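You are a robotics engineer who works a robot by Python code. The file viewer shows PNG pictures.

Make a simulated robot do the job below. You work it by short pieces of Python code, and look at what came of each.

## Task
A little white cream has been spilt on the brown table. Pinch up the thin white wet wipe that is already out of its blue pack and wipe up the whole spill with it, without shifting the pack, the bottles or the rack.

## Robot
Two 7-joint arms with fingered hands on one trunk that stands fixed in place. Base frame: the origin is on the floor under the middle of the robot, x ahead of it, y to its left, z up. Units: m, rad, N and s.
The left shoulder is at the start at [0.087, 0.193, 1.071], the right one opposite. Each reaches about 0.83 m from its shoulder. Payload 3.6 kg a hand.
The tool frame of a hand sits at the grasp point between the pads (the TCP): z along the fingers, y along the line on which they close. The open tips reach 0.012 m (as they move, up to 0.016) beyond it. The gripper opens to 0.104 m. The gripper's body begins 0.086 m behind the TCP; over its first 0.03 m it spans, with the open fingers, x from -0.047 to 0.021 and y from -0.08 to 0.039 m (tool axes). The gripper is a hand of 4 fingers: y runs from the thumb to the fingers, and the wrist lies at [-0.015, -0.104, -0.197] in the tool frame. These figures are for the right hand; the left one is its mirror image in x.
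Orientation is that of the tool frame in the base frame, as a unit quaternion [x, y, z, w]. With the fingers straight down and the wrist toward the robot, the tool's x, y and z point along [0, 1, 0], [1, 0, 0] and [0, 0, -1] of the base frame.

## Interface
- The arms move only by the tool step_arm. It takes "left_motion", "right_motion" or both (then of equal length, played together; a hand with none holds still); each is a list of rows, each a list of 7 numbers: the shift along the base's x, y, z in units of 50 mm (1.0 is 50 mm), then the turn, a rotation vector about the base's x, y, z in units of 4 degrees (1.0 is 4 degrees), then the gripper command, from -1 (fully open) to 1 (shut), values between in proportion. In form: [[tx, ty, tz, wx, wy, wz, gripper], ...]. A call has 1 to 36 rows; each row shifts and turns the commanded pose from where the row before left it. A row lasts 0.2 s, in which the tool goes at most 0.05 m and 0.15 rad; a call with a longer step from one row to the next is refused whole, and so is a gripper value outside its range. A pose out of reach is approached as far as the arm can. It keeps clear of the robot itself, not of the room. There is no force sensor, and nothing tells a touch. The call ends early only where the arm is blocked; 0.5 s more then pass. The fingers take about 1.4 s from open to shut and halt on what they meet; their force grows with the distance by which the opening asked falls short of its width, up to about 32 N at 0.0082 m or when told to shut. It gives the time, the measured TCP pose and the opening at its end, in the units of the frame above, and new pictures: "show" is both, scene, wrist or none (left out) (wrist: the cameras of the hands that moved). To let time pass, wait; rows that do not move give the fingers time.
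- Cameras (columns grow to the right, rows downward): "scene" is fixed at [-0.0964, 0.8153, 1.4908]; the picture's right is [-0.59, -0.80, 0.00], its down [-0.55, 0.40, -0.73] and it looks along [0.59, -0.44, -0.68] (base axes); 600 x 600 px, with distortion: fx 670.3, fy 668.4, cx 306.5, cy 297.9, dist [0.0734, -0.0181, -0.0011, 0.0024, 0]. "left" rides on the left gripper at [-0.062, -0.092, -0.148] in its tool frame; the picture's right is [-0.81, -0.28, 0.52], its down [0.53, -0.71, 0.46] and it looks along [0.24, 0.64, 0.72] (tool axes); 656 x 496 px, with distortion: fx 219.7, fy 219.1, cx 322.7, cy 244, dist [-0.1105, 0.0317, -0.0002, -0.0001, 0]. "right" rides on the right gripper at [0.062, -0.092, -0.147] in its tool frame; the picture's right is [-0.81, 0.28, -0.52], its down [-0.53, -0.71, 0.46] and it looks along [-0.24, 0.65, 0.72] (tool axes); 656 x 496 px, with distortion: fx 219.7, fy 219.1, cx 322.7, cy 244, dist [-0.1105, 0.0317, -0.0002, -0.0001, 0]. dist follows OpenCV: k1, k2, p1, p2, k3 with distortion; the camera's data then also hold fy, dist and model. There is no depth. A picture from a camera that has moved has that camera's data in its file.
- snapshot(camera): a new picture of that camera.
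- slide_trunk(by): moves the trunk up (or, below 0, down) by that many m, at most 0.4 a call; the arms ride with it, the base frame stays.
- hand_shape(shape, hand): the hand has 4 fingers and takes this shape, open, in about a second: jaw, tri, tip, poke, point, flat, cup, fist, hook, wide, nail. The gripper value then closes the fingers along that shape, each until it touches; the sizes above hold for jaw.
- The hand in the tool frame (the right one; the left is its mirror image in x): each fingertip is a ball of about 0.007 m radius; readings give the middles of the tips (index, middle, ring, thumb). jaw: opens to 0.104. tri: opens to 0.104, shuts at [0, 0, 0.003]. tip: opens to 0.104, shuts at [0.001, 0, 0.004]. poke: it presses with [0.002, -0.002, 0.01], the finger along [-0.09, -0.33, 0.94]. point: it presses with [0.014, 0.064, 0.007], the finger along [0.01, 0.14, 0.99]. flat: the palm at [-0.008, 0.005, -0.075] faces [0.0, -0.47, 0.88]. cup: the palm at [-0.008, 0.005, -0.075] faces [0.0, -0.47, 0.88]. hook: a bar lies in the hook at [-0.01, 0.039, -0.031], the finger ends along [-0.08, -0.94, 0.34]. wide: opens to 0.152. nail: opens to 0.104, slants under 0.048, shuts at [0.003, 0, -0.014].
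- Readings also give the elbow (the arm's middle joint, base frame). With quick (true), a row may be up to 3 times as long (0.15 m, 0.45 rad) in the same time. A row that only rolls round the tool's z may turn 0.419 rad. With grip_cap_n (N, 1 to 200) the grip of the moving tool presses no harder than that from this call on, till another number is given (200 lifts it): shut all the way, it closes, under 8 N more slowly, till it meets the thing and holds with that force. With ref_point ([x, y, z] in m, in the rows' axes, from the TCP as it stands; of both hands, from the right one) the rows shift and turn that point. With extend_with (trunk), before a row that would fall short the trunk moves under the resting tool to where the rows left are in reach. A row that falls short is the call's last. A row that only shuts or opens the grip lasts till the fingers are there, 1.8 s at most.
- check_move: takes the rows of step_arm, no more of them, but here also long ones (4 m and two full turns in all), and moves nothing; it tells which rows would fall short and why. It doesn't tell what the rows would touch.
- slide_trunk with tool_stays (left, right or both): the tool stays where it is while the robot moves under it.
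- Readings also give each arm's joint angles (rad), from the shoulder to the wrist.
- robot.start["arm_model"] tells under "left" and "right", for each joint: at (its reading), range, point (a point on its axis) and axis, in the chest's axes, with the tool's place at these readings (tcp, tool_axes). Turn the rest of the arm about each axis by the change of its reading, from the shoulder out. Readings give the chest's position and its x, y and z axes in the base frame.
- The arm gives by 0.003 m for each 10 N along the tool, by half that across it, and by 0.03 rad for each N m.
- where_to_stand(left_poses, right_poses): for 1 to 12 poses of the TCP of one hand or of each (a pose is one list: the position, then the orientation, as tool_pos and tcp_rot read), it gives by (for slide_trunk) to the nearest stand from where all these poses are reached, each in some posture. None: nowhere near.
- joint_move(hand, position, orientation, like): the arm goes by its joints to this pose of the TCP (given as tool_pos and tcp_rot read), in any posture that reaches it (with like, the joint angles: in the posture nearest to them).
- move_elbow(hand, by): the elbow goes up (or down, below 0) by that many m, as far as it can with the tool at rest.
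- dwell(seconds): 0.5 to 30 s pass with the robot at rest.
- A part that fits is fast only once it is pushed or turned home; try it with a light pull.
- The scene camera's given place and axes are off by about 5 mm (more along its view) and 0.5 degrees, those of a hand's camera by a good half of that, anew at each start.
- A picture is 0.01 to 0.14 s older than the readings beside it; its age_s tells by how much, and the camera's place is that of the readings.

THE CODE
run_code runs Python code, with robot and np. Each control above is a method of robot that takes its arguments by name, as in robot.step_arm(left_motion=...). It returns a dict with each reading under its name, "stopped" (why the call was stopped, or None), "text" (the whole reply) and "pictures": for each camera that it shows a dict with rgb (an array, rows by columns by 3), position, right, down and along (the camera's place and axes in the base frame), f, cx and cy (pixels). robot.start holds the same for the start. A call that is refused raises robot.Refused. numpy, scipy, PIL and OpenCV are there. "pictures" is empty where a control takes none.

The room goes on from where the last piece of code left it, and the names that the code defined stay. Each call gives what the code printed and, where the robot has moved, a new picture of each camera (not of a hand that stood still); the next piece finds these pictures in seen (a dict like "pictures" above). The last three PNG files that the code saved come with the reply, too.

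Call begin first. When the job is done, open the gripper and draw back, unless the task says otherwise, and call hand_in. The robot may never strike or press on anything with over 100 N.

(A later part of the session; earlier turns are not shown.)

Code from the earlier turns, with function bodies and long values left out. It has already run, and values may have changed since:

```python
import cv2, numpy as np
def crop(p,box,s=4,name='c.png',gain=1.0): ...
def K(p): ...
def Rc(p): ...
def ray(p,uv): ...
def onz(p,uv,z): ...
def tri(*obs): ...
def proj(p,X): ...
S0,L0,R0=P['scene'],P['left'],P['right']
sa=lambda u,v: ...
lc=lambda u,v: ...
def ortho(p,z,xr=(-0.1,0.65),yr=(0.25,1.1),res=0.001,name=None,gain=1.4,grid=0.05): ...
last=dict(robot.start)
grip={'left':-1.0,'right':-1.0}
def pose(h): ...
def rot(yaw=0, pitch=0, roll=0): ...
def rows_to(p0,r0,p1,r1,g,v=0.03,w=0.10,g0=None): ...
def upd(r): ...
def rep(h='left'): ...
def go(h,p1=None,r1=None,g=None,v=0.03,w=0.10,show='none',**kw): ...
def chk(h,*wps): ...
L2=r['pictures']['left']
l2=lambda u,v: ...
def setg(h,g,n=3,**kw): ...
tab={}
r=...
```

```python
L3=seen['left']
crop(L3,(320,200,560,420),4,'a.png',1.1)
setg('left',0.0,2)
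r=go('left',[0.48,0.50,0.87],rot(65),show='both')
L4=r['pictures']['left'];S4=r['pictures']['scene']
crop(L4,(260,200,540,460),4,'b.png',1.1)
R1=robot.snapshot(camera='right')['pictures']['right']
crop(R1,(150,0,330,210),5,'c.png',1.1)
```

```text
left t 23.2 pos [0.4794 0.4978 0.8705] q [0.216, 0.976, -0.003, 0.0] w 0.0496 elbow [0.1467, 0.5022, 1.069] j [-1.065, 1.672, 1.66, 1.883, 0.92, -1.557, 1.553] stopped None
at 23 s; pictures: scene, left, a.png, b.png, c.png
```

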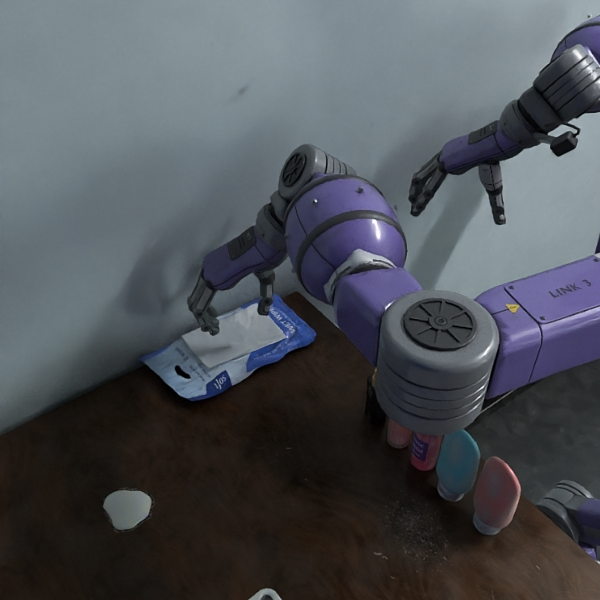

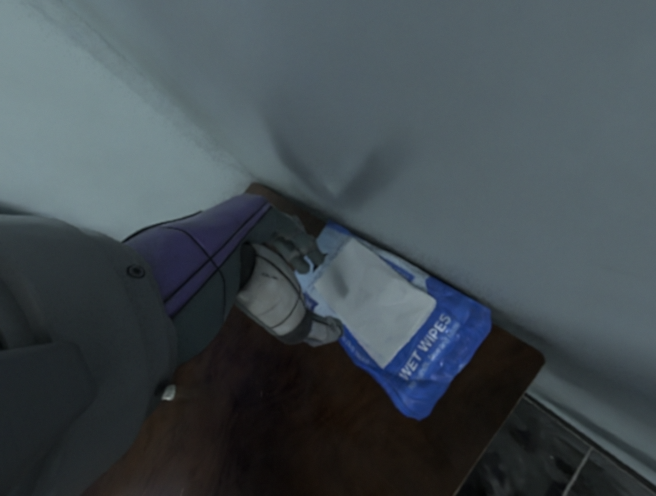

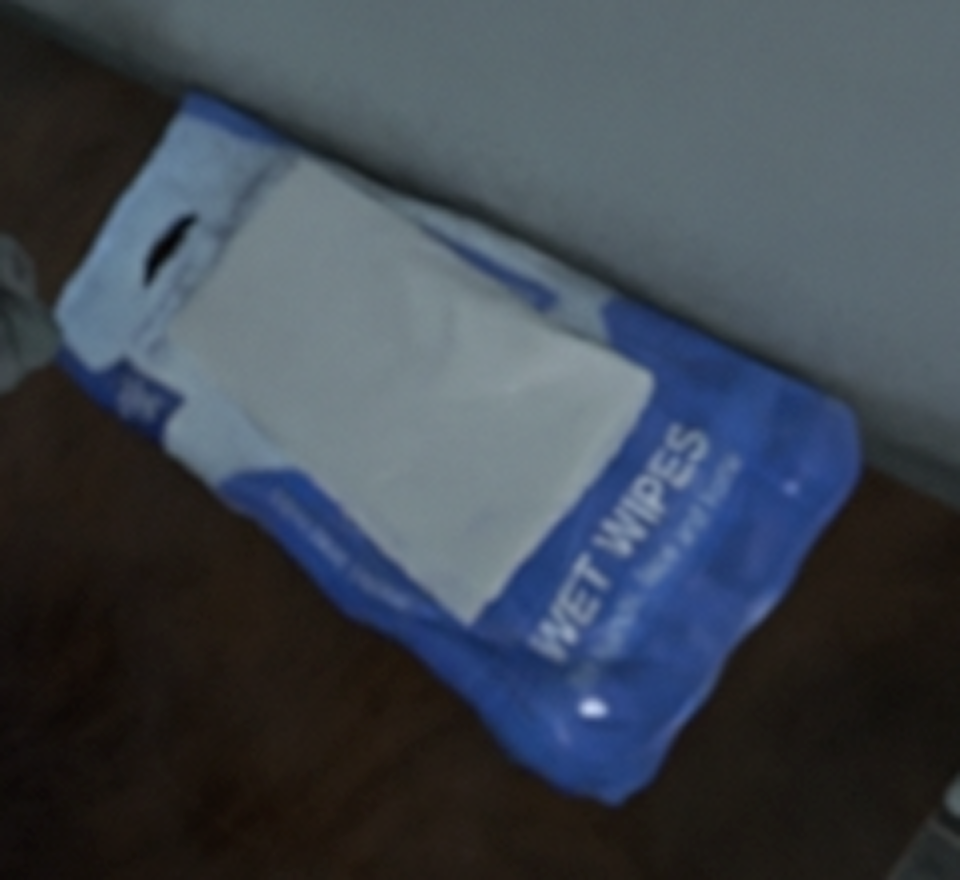

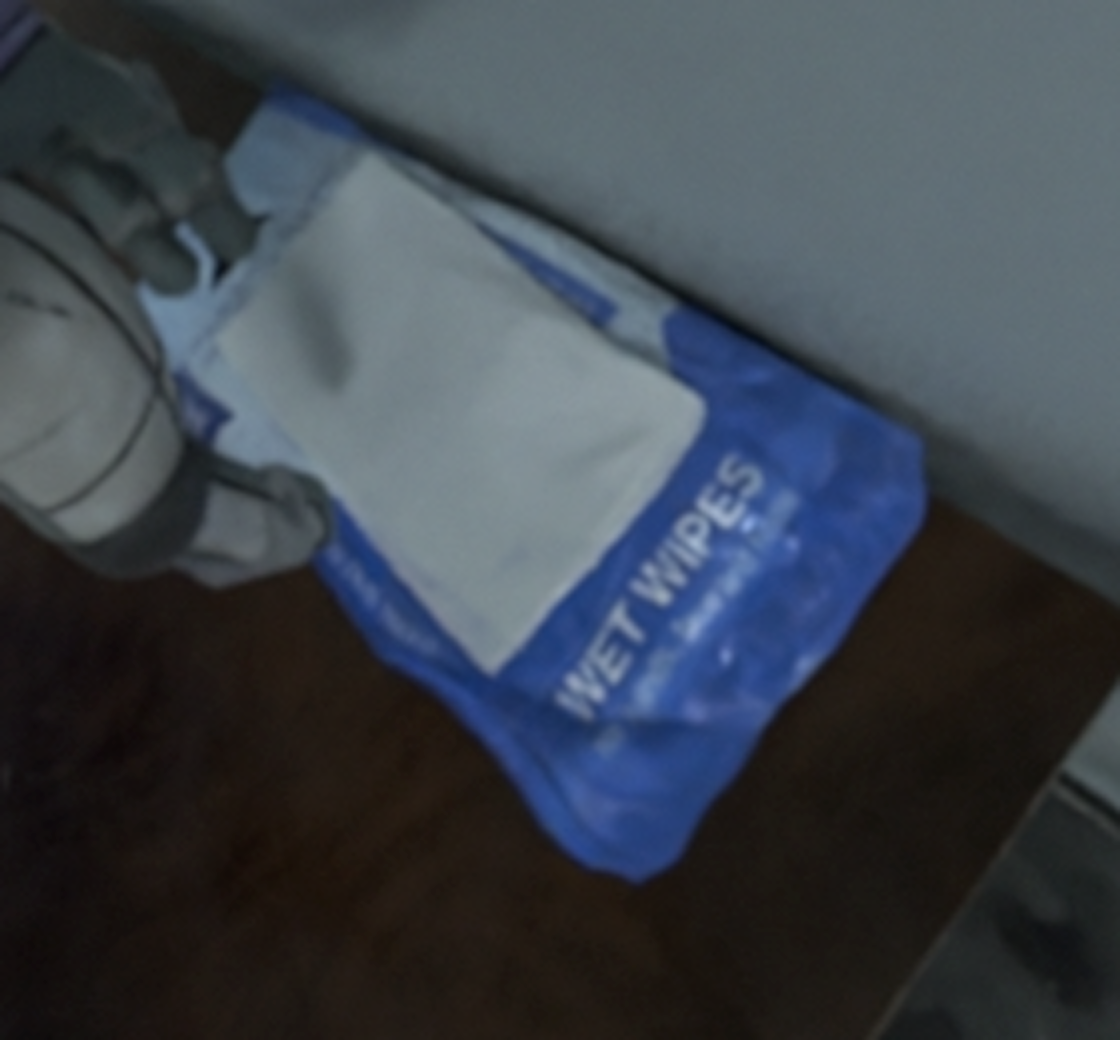

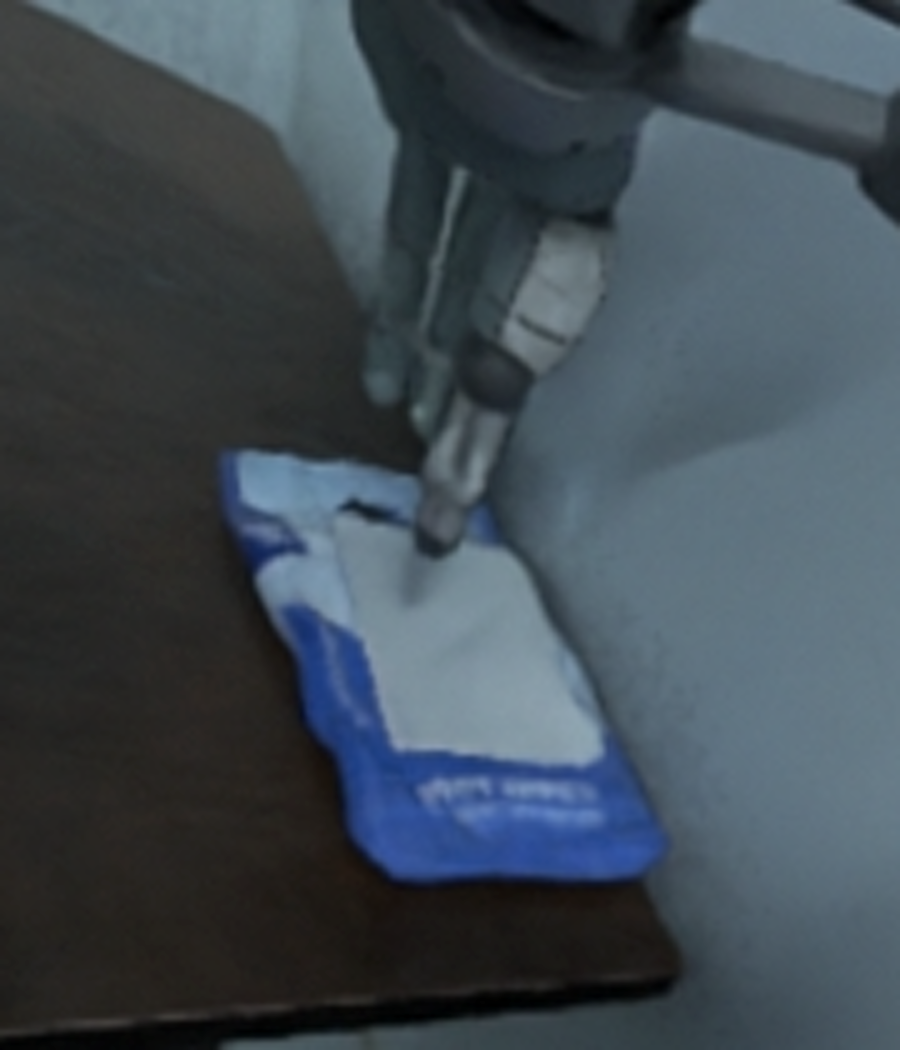

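```python
l3=lambda u,v:(320+u/4-.375,200+v/4-.375)
l4=lambda u,v:(260+u/4-.375,200+v/4-.375)
r1=lambda u,v:(150+u/5-.4,v/5-.4)
C={}
for n,a,b,c,d,e in [('fr',(685,165),(665,163),(656,372),(710,405),(606,765)),('nr',(832,335),(779,404),(468,626),(493,676),(396,749)),('nl',(447,488),(311,452),(165,330),(216,340),(335,514)),('fl',(307,330),(271,262),(302,158),(370,150),(510,548))]:
    C[n]=tri((S0,sa(*a)),(L2,l2(*b)),(L3,l3(*c)),(L4,l4(*d)),(R1,r1(*e)))
    print(n,C[n],'left only',tri((L2,l2(*b)),(L3,l3(*c)),(L4,l4(*d))))
p,r=pose('left');tips=p+r.apply(last['left_fingertips']);print(tips)
print('R1',(proj(R1,tips)-[150,0]+.4)*5)
print('L4',(proj(L4,tips)-[260,200]+.375)*4)
print('S4',proj(S4,tips))
print('table corner',tri((S0,sa(882,108)),(L2,l2(965,98)),(L3,(591,346)),(L4,(546,358)),(R1,r1(682,972))))
print('cam',L4['position'])
print('wall foot', onz(L0,(440,316),0),onz(L0,(655,207),0), onz(R1,(290,470),0), onz(R1,(240,360),0))
crop(S4,(170,230,330,400),6,'a.png',1.2)
```

```text
fr (array([0.5362, 0.4379, 0.8008]), [0.0028, 0.0029, 0.0033, 0.0045, 0.0047]) left only (array([0.5326, 0.4388, 0.806 ]), [0.0035, 0.0009, 0.0029])
nr (array([0.455 , 0.4405, 0.7989]), [0.0026, 0.0018, 0.0041, 0.0029, 0.0051]) left only (array([0.4528, 0.4409, 0.8009]), [0.003, 0.002, 0.0015])
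nl (array([0.4676, 0.5615, 0.803 ]), [0.0009, 0.0021, 0.0032, 0.0026, 0.0051]) left only (array([0.4657, 0.5618, 0.8046]), [0.0025, 0.0013, 0.0014])
fl (array([0.5437, 0.5623, 0.8005]), [0.0021, 0.0016, 0.0029, 0.0015, 0.0024]) left only (array([0.5421, 0.5621, 0.8018]), [0.0022, 0.0017, 0.0009])
[[0.49813123 0.5252374  0.86681484]
 [0.48321883 0.53205914 0.86549418]
 [0.4682605  0.5392771  0.87097138]
 [0.46464476 0.46703558 0.86759938]]
R1 [[477.13021718 423.11537922]
 [428.01312284 403.58730576]
 [381.31086993 362.56327025]
 [436.34472226 511.83267759]]
L4 [[243.26929435 226.39883512]
 [190.58781504 264.60724234]
 [122.32005138 290.17181743]
 [312.99050974 507.66239921]]
S4 [[216.75162772 310.25105505]
 [218.20931045 319.31267853]
 [219.00024999 325.09223877]
 [266.6278174  305.89595031]]
table corner (array([0.5467, 0.3552, 0.7745]), [0.0039, 0.0025, 0.0033, 0.0031, 0.002])
cam [0.4981 0.3894 1.0193]
wall foot [0.55940173 0.33468438 0.        ] [ 0.57003829 -0.58121888  0.        ] [ 0.55519456 -0.40944543  0.        ] [0.53935513 0.07206397 0.        ]
at 23 s; pictures: a.png
```

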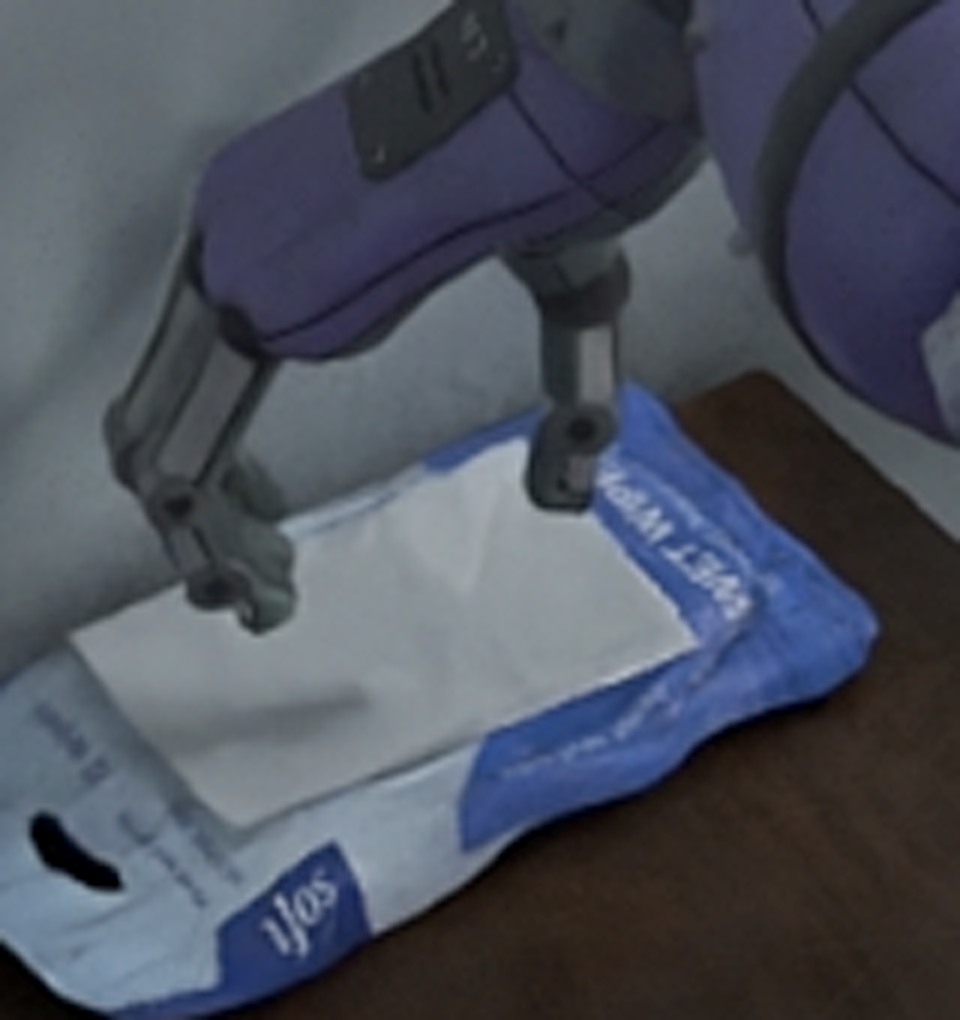

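```python
setg('left',0.1,2)
go('left',[0.503,0.498,0.835],rot(65),v=0.015)
def step(h,d,n=1,**kw):
    rows=[[*[float(x)/n/0.05 for x in d],0,0,0,float(grip[h])]]*n
    r=upd(robot.step_arm(**{h+'_motion':rows},**kw))
    if r['stopped']:print('STOP',r['stopped'])
    return r
def st(h='left'):
    p,r=pose(h);t=np.array(last[h+'_fingertips'])
    print(p,'rv',np.degrees((r*rot(65).inv()).as_rotvec()).round(2),'w',last[h+'_width'],'tipz',t[:,2],'tipy',t[:,1],'elb',last[h+'_elbow'][2])
st()
for i in range(5):
    step('left',[0,0,-0.003]);st()
```

```text
left t 25.2 pos [0.5038 0.4984 0.8354] q [0.215, 0.977, 0.001, 0.0] w 0.0461 elbow [0.1693, 0.4948, 1.0663] j [-1.077, 1.754, 1.548, 1.784, 0.876, -1.459, 1.611] stopped None
[0.5038 0.4984 0.8354] rv [ 0.11 -0.02  0.18] w 0.0461 tipz [ 0.0045  0.0043 -0.0001  0.0032] tipy [ 0.0302  0.0306  0.0296 -0.031 ] elb 1.0663
[0.5051 0.5003 0.8344] rv [ 0.11 -0.02  0.18] w 0.0461 tipz [ 0.0045  0.0043 -0.0001  0.0032] tipy [ 0.0302  0.0306  0.0296 -0.031 ] elb 1.0663
[0.5029 0.4983 0.8306] rv [ 0.09 -0.14  0.18] w 0.0461 tipz [ 0.0045  0.0043 -0.0001  0.0032] tipy [ 0.0302  0.0306  0.0296 -0.031 ] elb 1.0657
[0.5032 0.5008 0.8276] rv [ 0.2  -0.16  0.18] w 0.0461 tipz [ 0.0045  0.0043 -0.0001  0.0032] tipy [ 0.0302  0.0306  0.0296 -0.031 ] elb 1.0702
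[0.5024 0.4983 0.8228] rv [ 0.11 -0.02  0.18] w 0.0461 tipz [ 0.0045  0.0043 -0.0001  0.0032] tipy [ 0.0302  0.0306  0.0296 -0.031 ] elb 1.0717
[0.5024 0.4989 0.8208] rv [ 0.11 -0.02  0.18] w 0.0461 tipz [ 0.0045  0.0043 -0.0001  0.0032] tipy [ 0.0302  0.0306  0.0296 -0.031 ] elb 1.0702
at 28 s; pictures: scene, left
```

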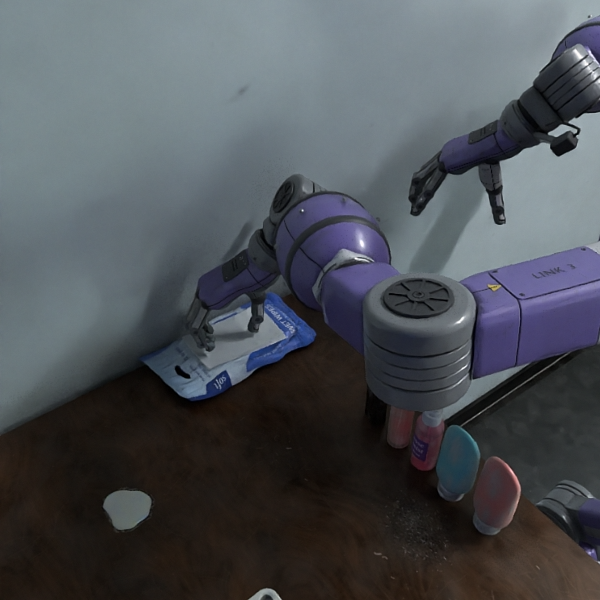

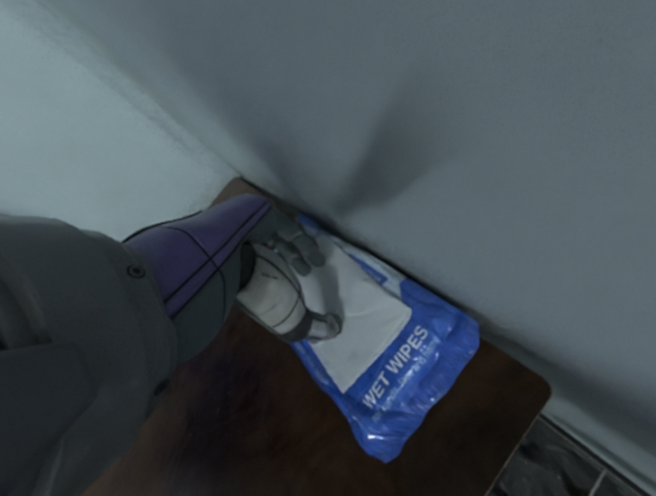

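```python
def look(boxS=(170,270,330,400),boxL=(260,200,500,440),boxR=(170,70,310,190),gain=1.2):
    s=robot.snapshot(camera='scene')['pictures']['scene']
    l=robot.snapshot(camera='left')['pictures']['left']
    r=robot.snapshot(camera='right')['pictures']['right']
    for p,b,n in ((s,boxS,'a.png'),(l,boxL,'b.png'),(r,boxR,'c.png')):
        crop(p,b,900/(b[2]-b[0]),n,gain)
    return s,l,r
t0=np.array(last['left_fingertips']);zc=0.8204
for i in range(6):
    step('left',[0,0,-0.002]);zc-=0.002;print(round(zc,4),end=' ');st()
    if np.abs(np.array(last['left_fingertips'])-t0).max()>0.0003:break
_=look()
```

```text
0.8184 [0.5026 0.5001 0.8197] rv [ 0.11 -0.02  0.18] w 0.0461 tipz [ 0.0045  0.0043 -0.0001  0.0032] tipy [ 0.0302  0.0306  0.0296 -0.031 ] elb 1.0738
0.8164 [0.5022 0.4998 0.8155] rv [ 0.2  -0.16  0.18] w 0.0461 tipz [ 0.0045  0.0043 -0.0001  0.0032] tipy [ 0.0302  0.0306  0.0296 -0.031 ] elb 1.0747
0.8144 [0.5024 0.4981 0.8157] rv [ 0.2  -0.16  0.18] w 0.0466 tipz [ 0.0045  0.0043 -0.0001  0.0032] tipy [ 0.0302  0.0306  0.0296 -0.031 ] elb 1.0741
0.8124 [0.5023 0.4979 0.8154] rv [ 0.09 -0.14  0.18] w 0.0467 tipz [ 0.0045  0.0043 -0.0001  0.0032] tipy [ 0.0302  0.0306  0.0296 -0.031 ] elb 1.0785
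0.8104 [0.5023 0.4979 0.8153] rv [-0.05 -0.22  0.18] w 0.047 tipz [ 0.0045  0.0039 -0.0001  0.0032] tipy [ 0.0302  0.0308  0.0296 -0.031 ] elb 1.0785
at 31 s; pictures: scene, left, a.png, b.png, c.png
```

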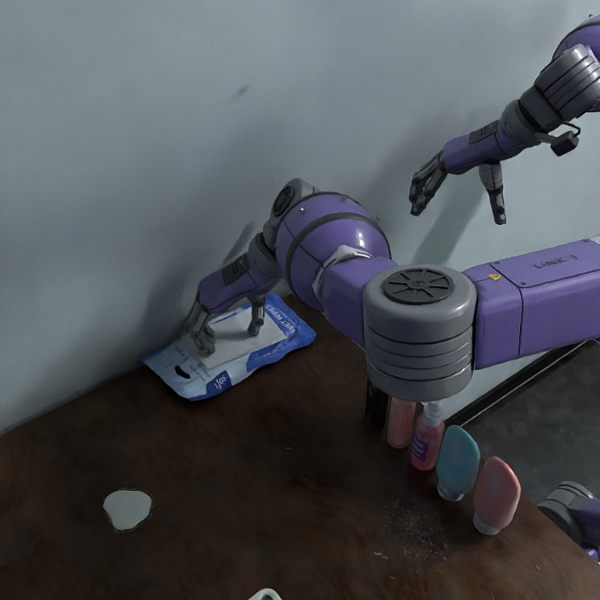

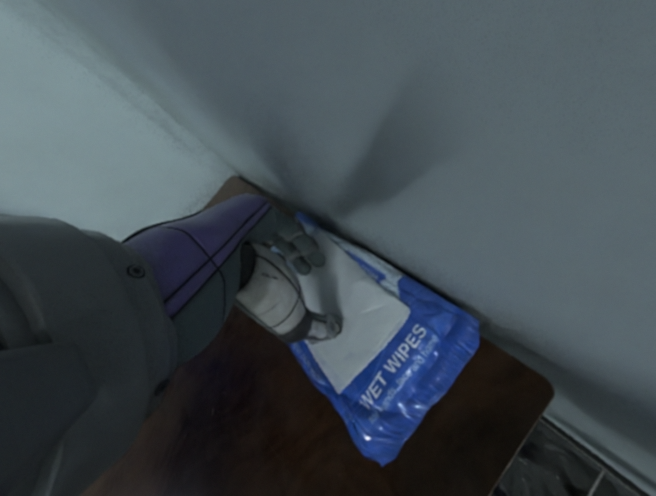

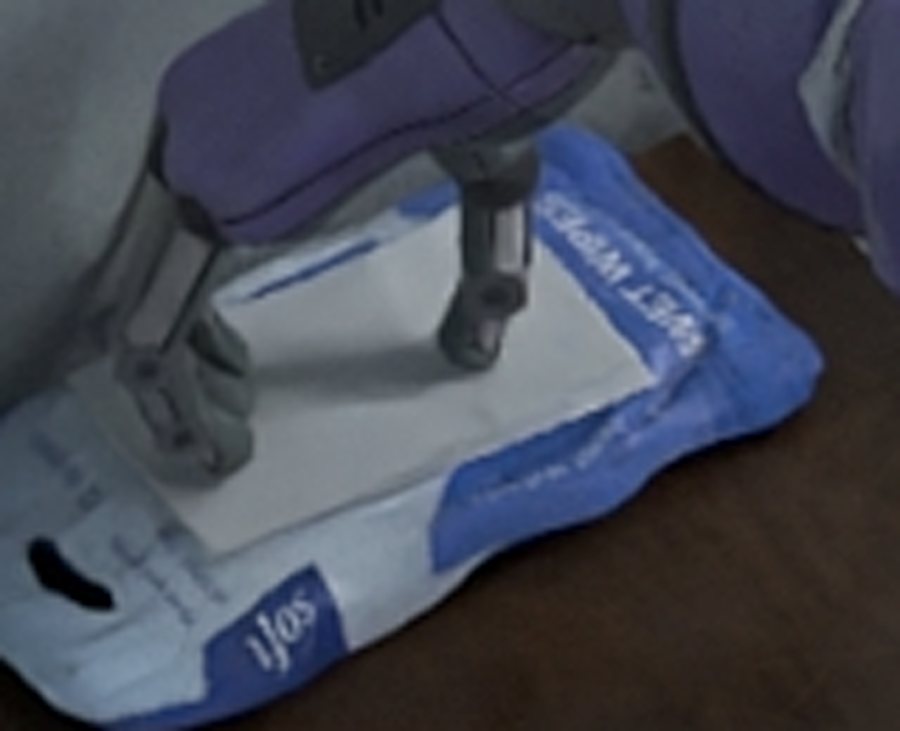

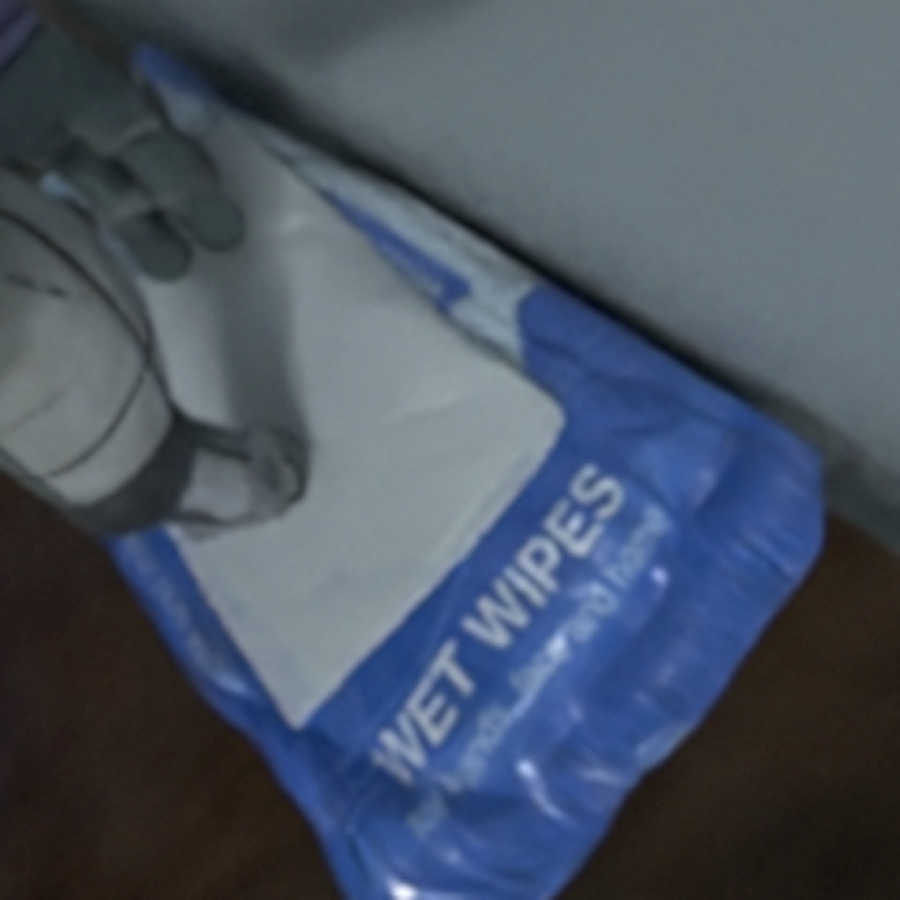

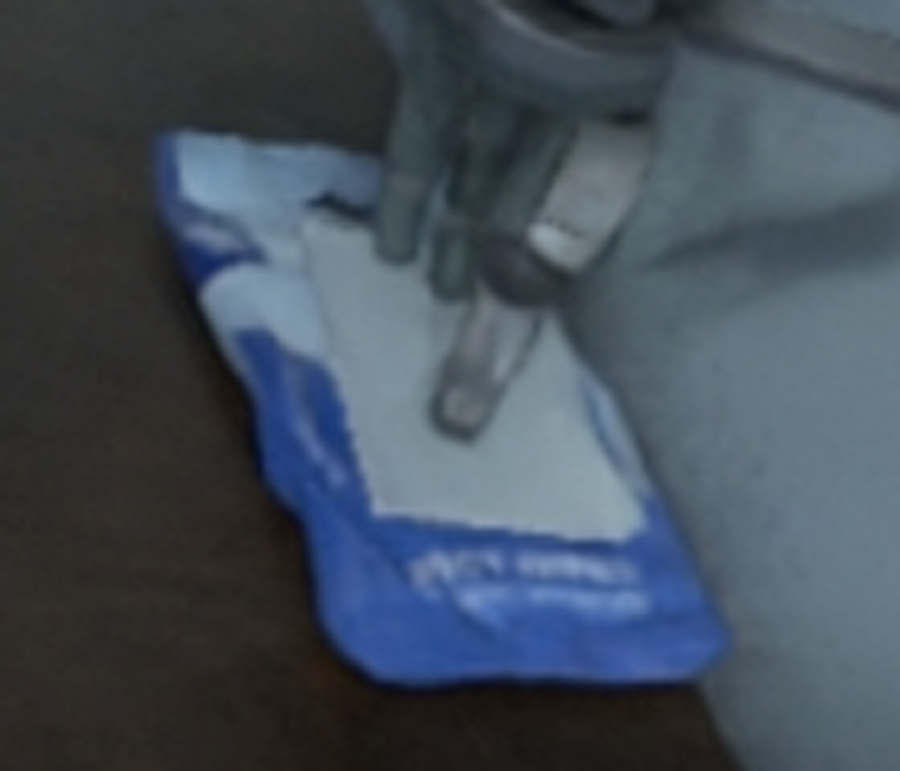

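```python
step('left',[0,0,0.0025]);st()
def ramp(h,g1,n,dz=0,**kw):
    gs=np.linspace(grip[h],g1,n+1)[1:];grip[h]=g1
    r=upd(robot.step_arm(**{h+'_motion':[[0,0,dz/n/0.05,0,0,0,float(g)] for g in gs]},**kw))
    if r['stopped']:print('STOP',r['stopped'])
    return r
ramp('left',0.5,4);st()
_=look()
```

```text
[0.5025 0.4979 0.8157] rv [ 0.17 -0.27  0.18] w 0.0462 tipz [ 0.0045  0.0042 -0.0001  0.0032] tipy [ 0.0302  0.0305  0.0296 -0.031 ] elb 1.0848
[0.5004 0.4994 0.8119] rv [ 0.11 -0.02  0.18] w 0.0195 tipz [ 0.0025  0.0022  0.0006 -0.0019] tipy [ 0.0126  0.0148  0.0161 -0.0018] elb 1.0848
at 34 s; pictures: scene, left, a.png, b.png, c.png
```

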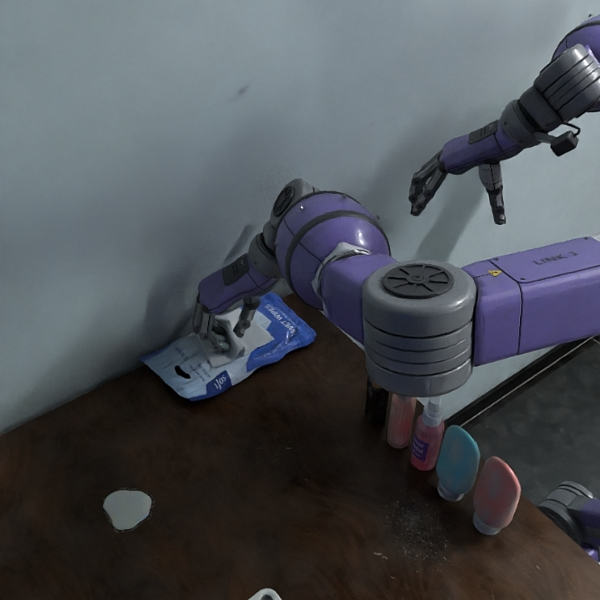

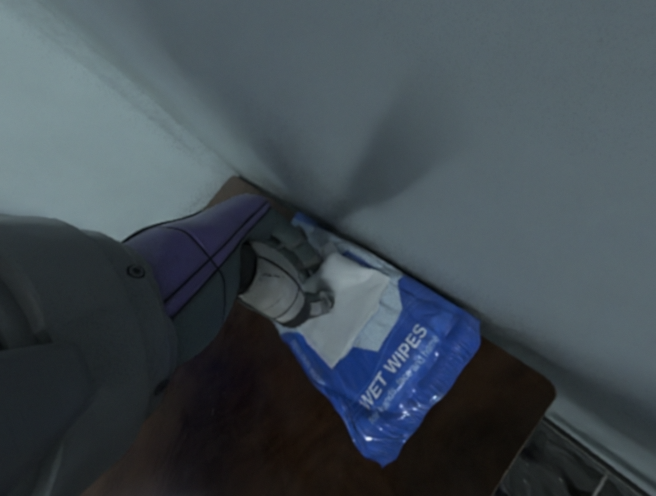

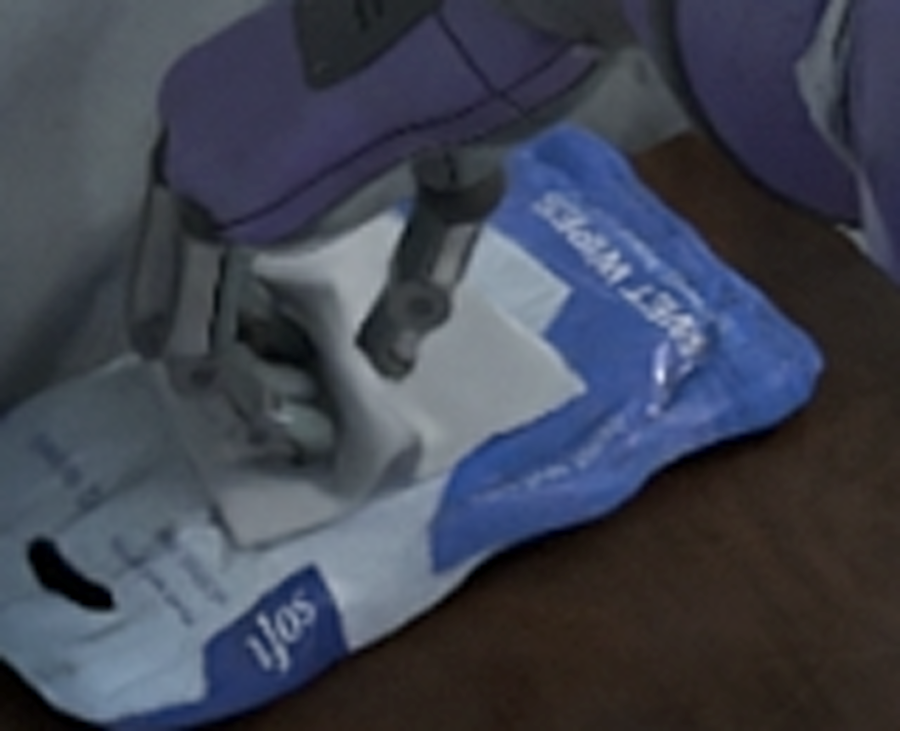

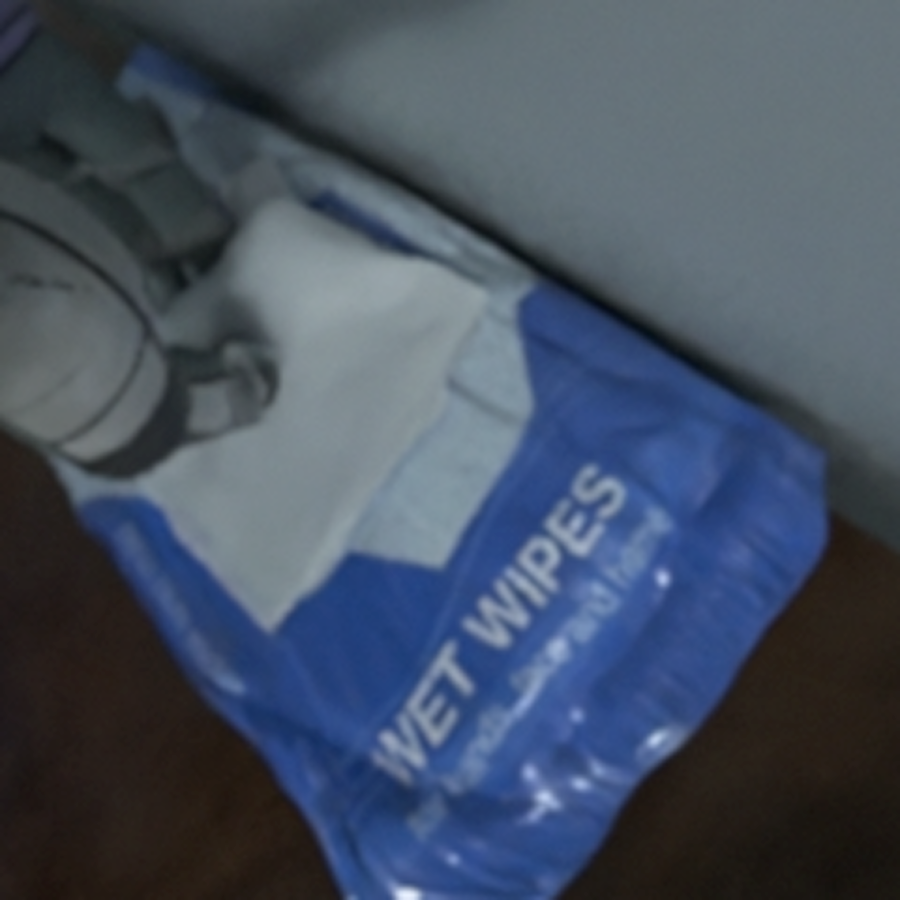

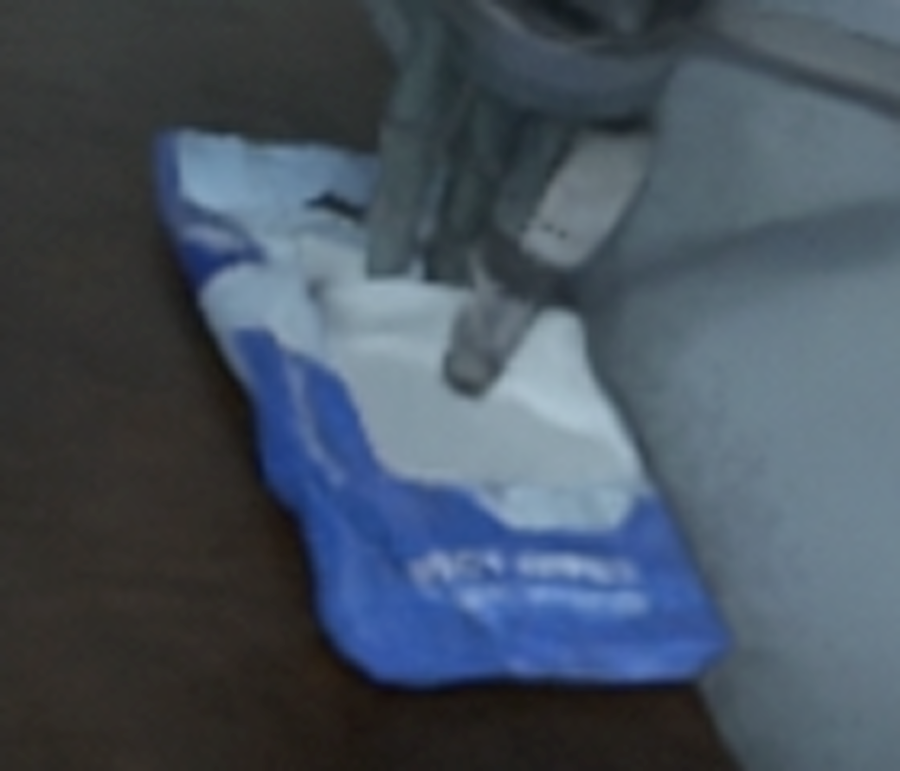

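```python
ramp('left',1.0,3);st()
setg('left',1.0,2);st()
step('left',[0,0,0.02],4);st()
_=look()
```

```text
[0.5022 0.4992 0.8158] rv [ 0.15 -0.39  0.18] w 0.0001 tipz [0.0051 0.0043 0.0013 0.0041] tipy [ 0.0062  0.0059  0.0032 -0.0084] elb 1.0848
[0.5017 0.4999 0.8132] rv [ 0.11 -0.02  0.18] w 0.0001 tipz [0.006  0.0054 0.0009 0.0033] tipy [ 0.004   0.0028  0.     -0.0083] elb 1.0848
[0.5023 0.4999 0.8353] rv [ 0.09 -0.14  0.18] w 0.0001 tipz [0.006  0.0054 0.0009 0.0033] tipy [ 0.004   0.0028  0.     -0.0083] elb 1.0856
at 38 s; pictures: scene, left, a.png, b.png, c.png
```

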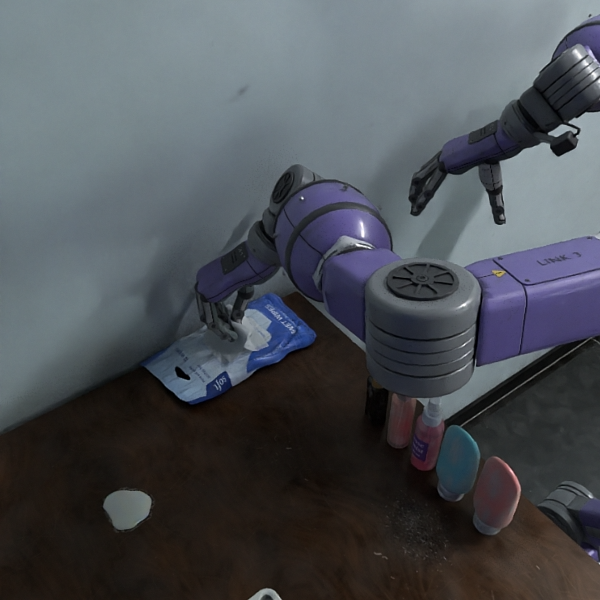

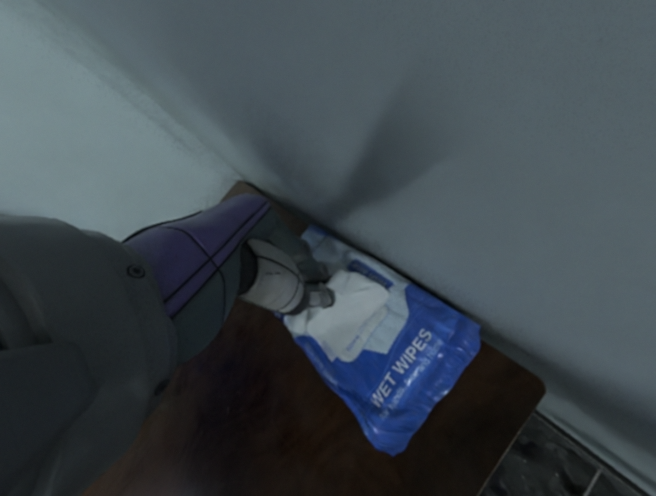

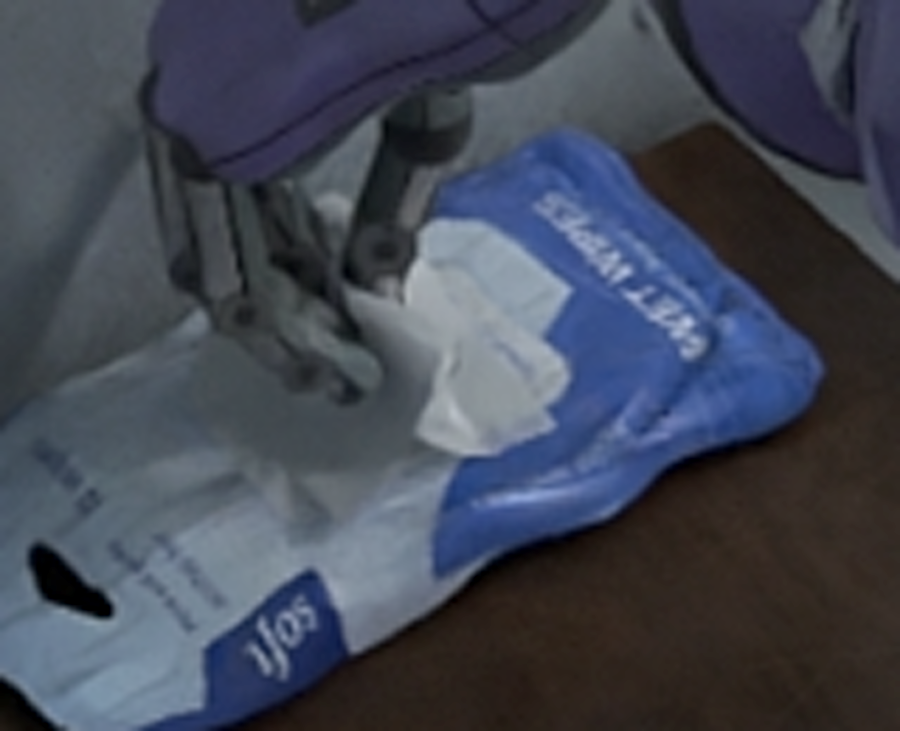

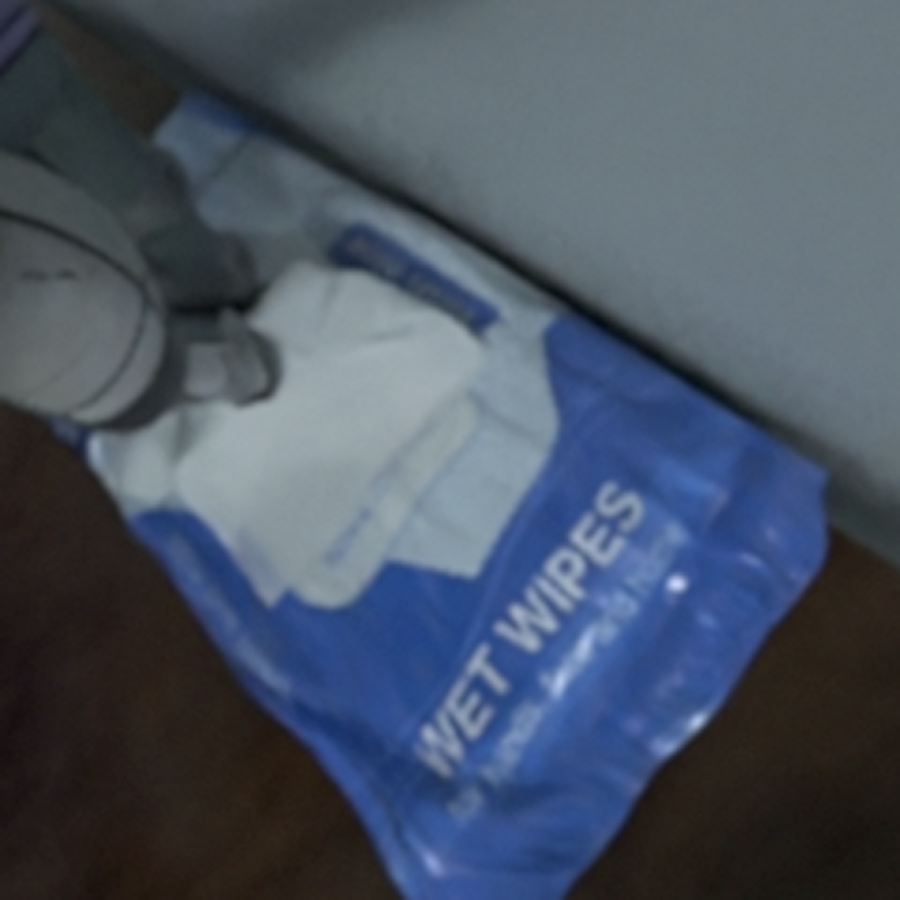

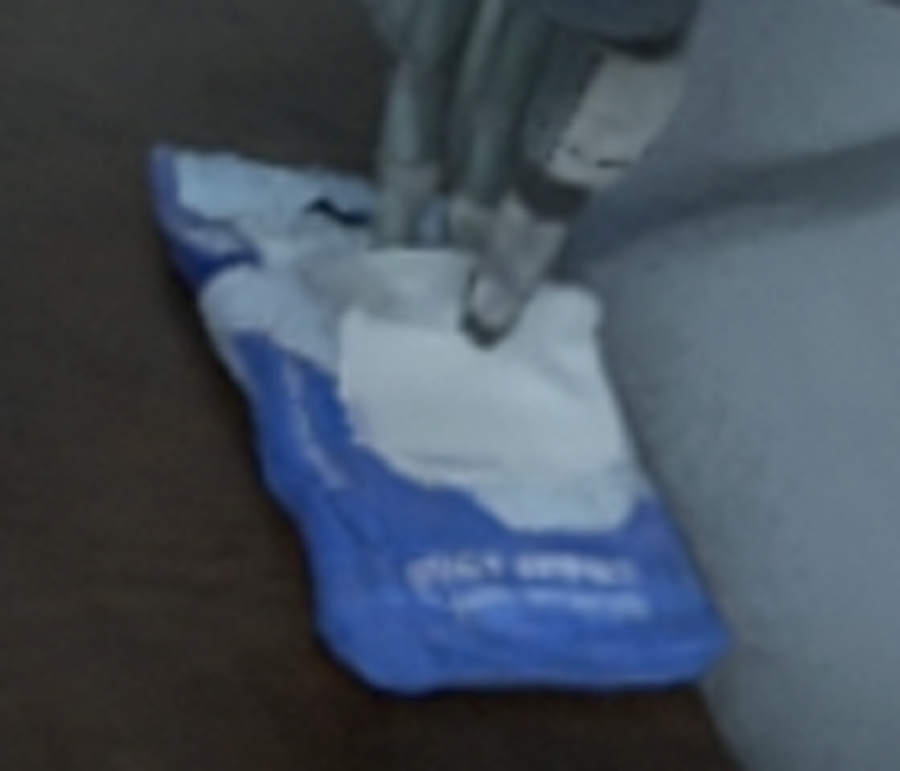

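```python
step('left',[-0.005,0,0.045],6);st()
go('left',[0.44,0.58,0.89],rot(65),v=0.02)
s,l,r=look(boxS=(100,250,330,420),boxR=(100,0,310,190))
a=S0['rgb'][270:420,120:340];b=s['rgb'][270:420,120:340]
g=lambda x:cv2.cvtColor(x,cv2.COLOR_RGB2GRAY)
ov=np.stack([g(a),g(b),g(b)],-1)
crop(np.vstack([b,ov]),(0,0,220,300),4,'a.png',1.2)
```

```text
[0.4973 0.4994 0.8798] rv [ 0.2  -0.16  0.18] w 0.0001 tipz [0.006  0.0054 0.0009 0.0033] tipy [ 0.004   0.0028  0.     -0.0083] elb 1.0846
left t 41.2 pos [0.4392 0.5803 0.8868] q [0.215, 0.977, 0.001, 0.001] w 0.0001 elbow [0.0925, 0.5056, 1.0639] j [-0.667, 1.496, 1.326, 1.792, 0.941, -1.452, 1.302] stopped None
at 44 s; pictures: scene, left, b.png, c.png, a.png
```

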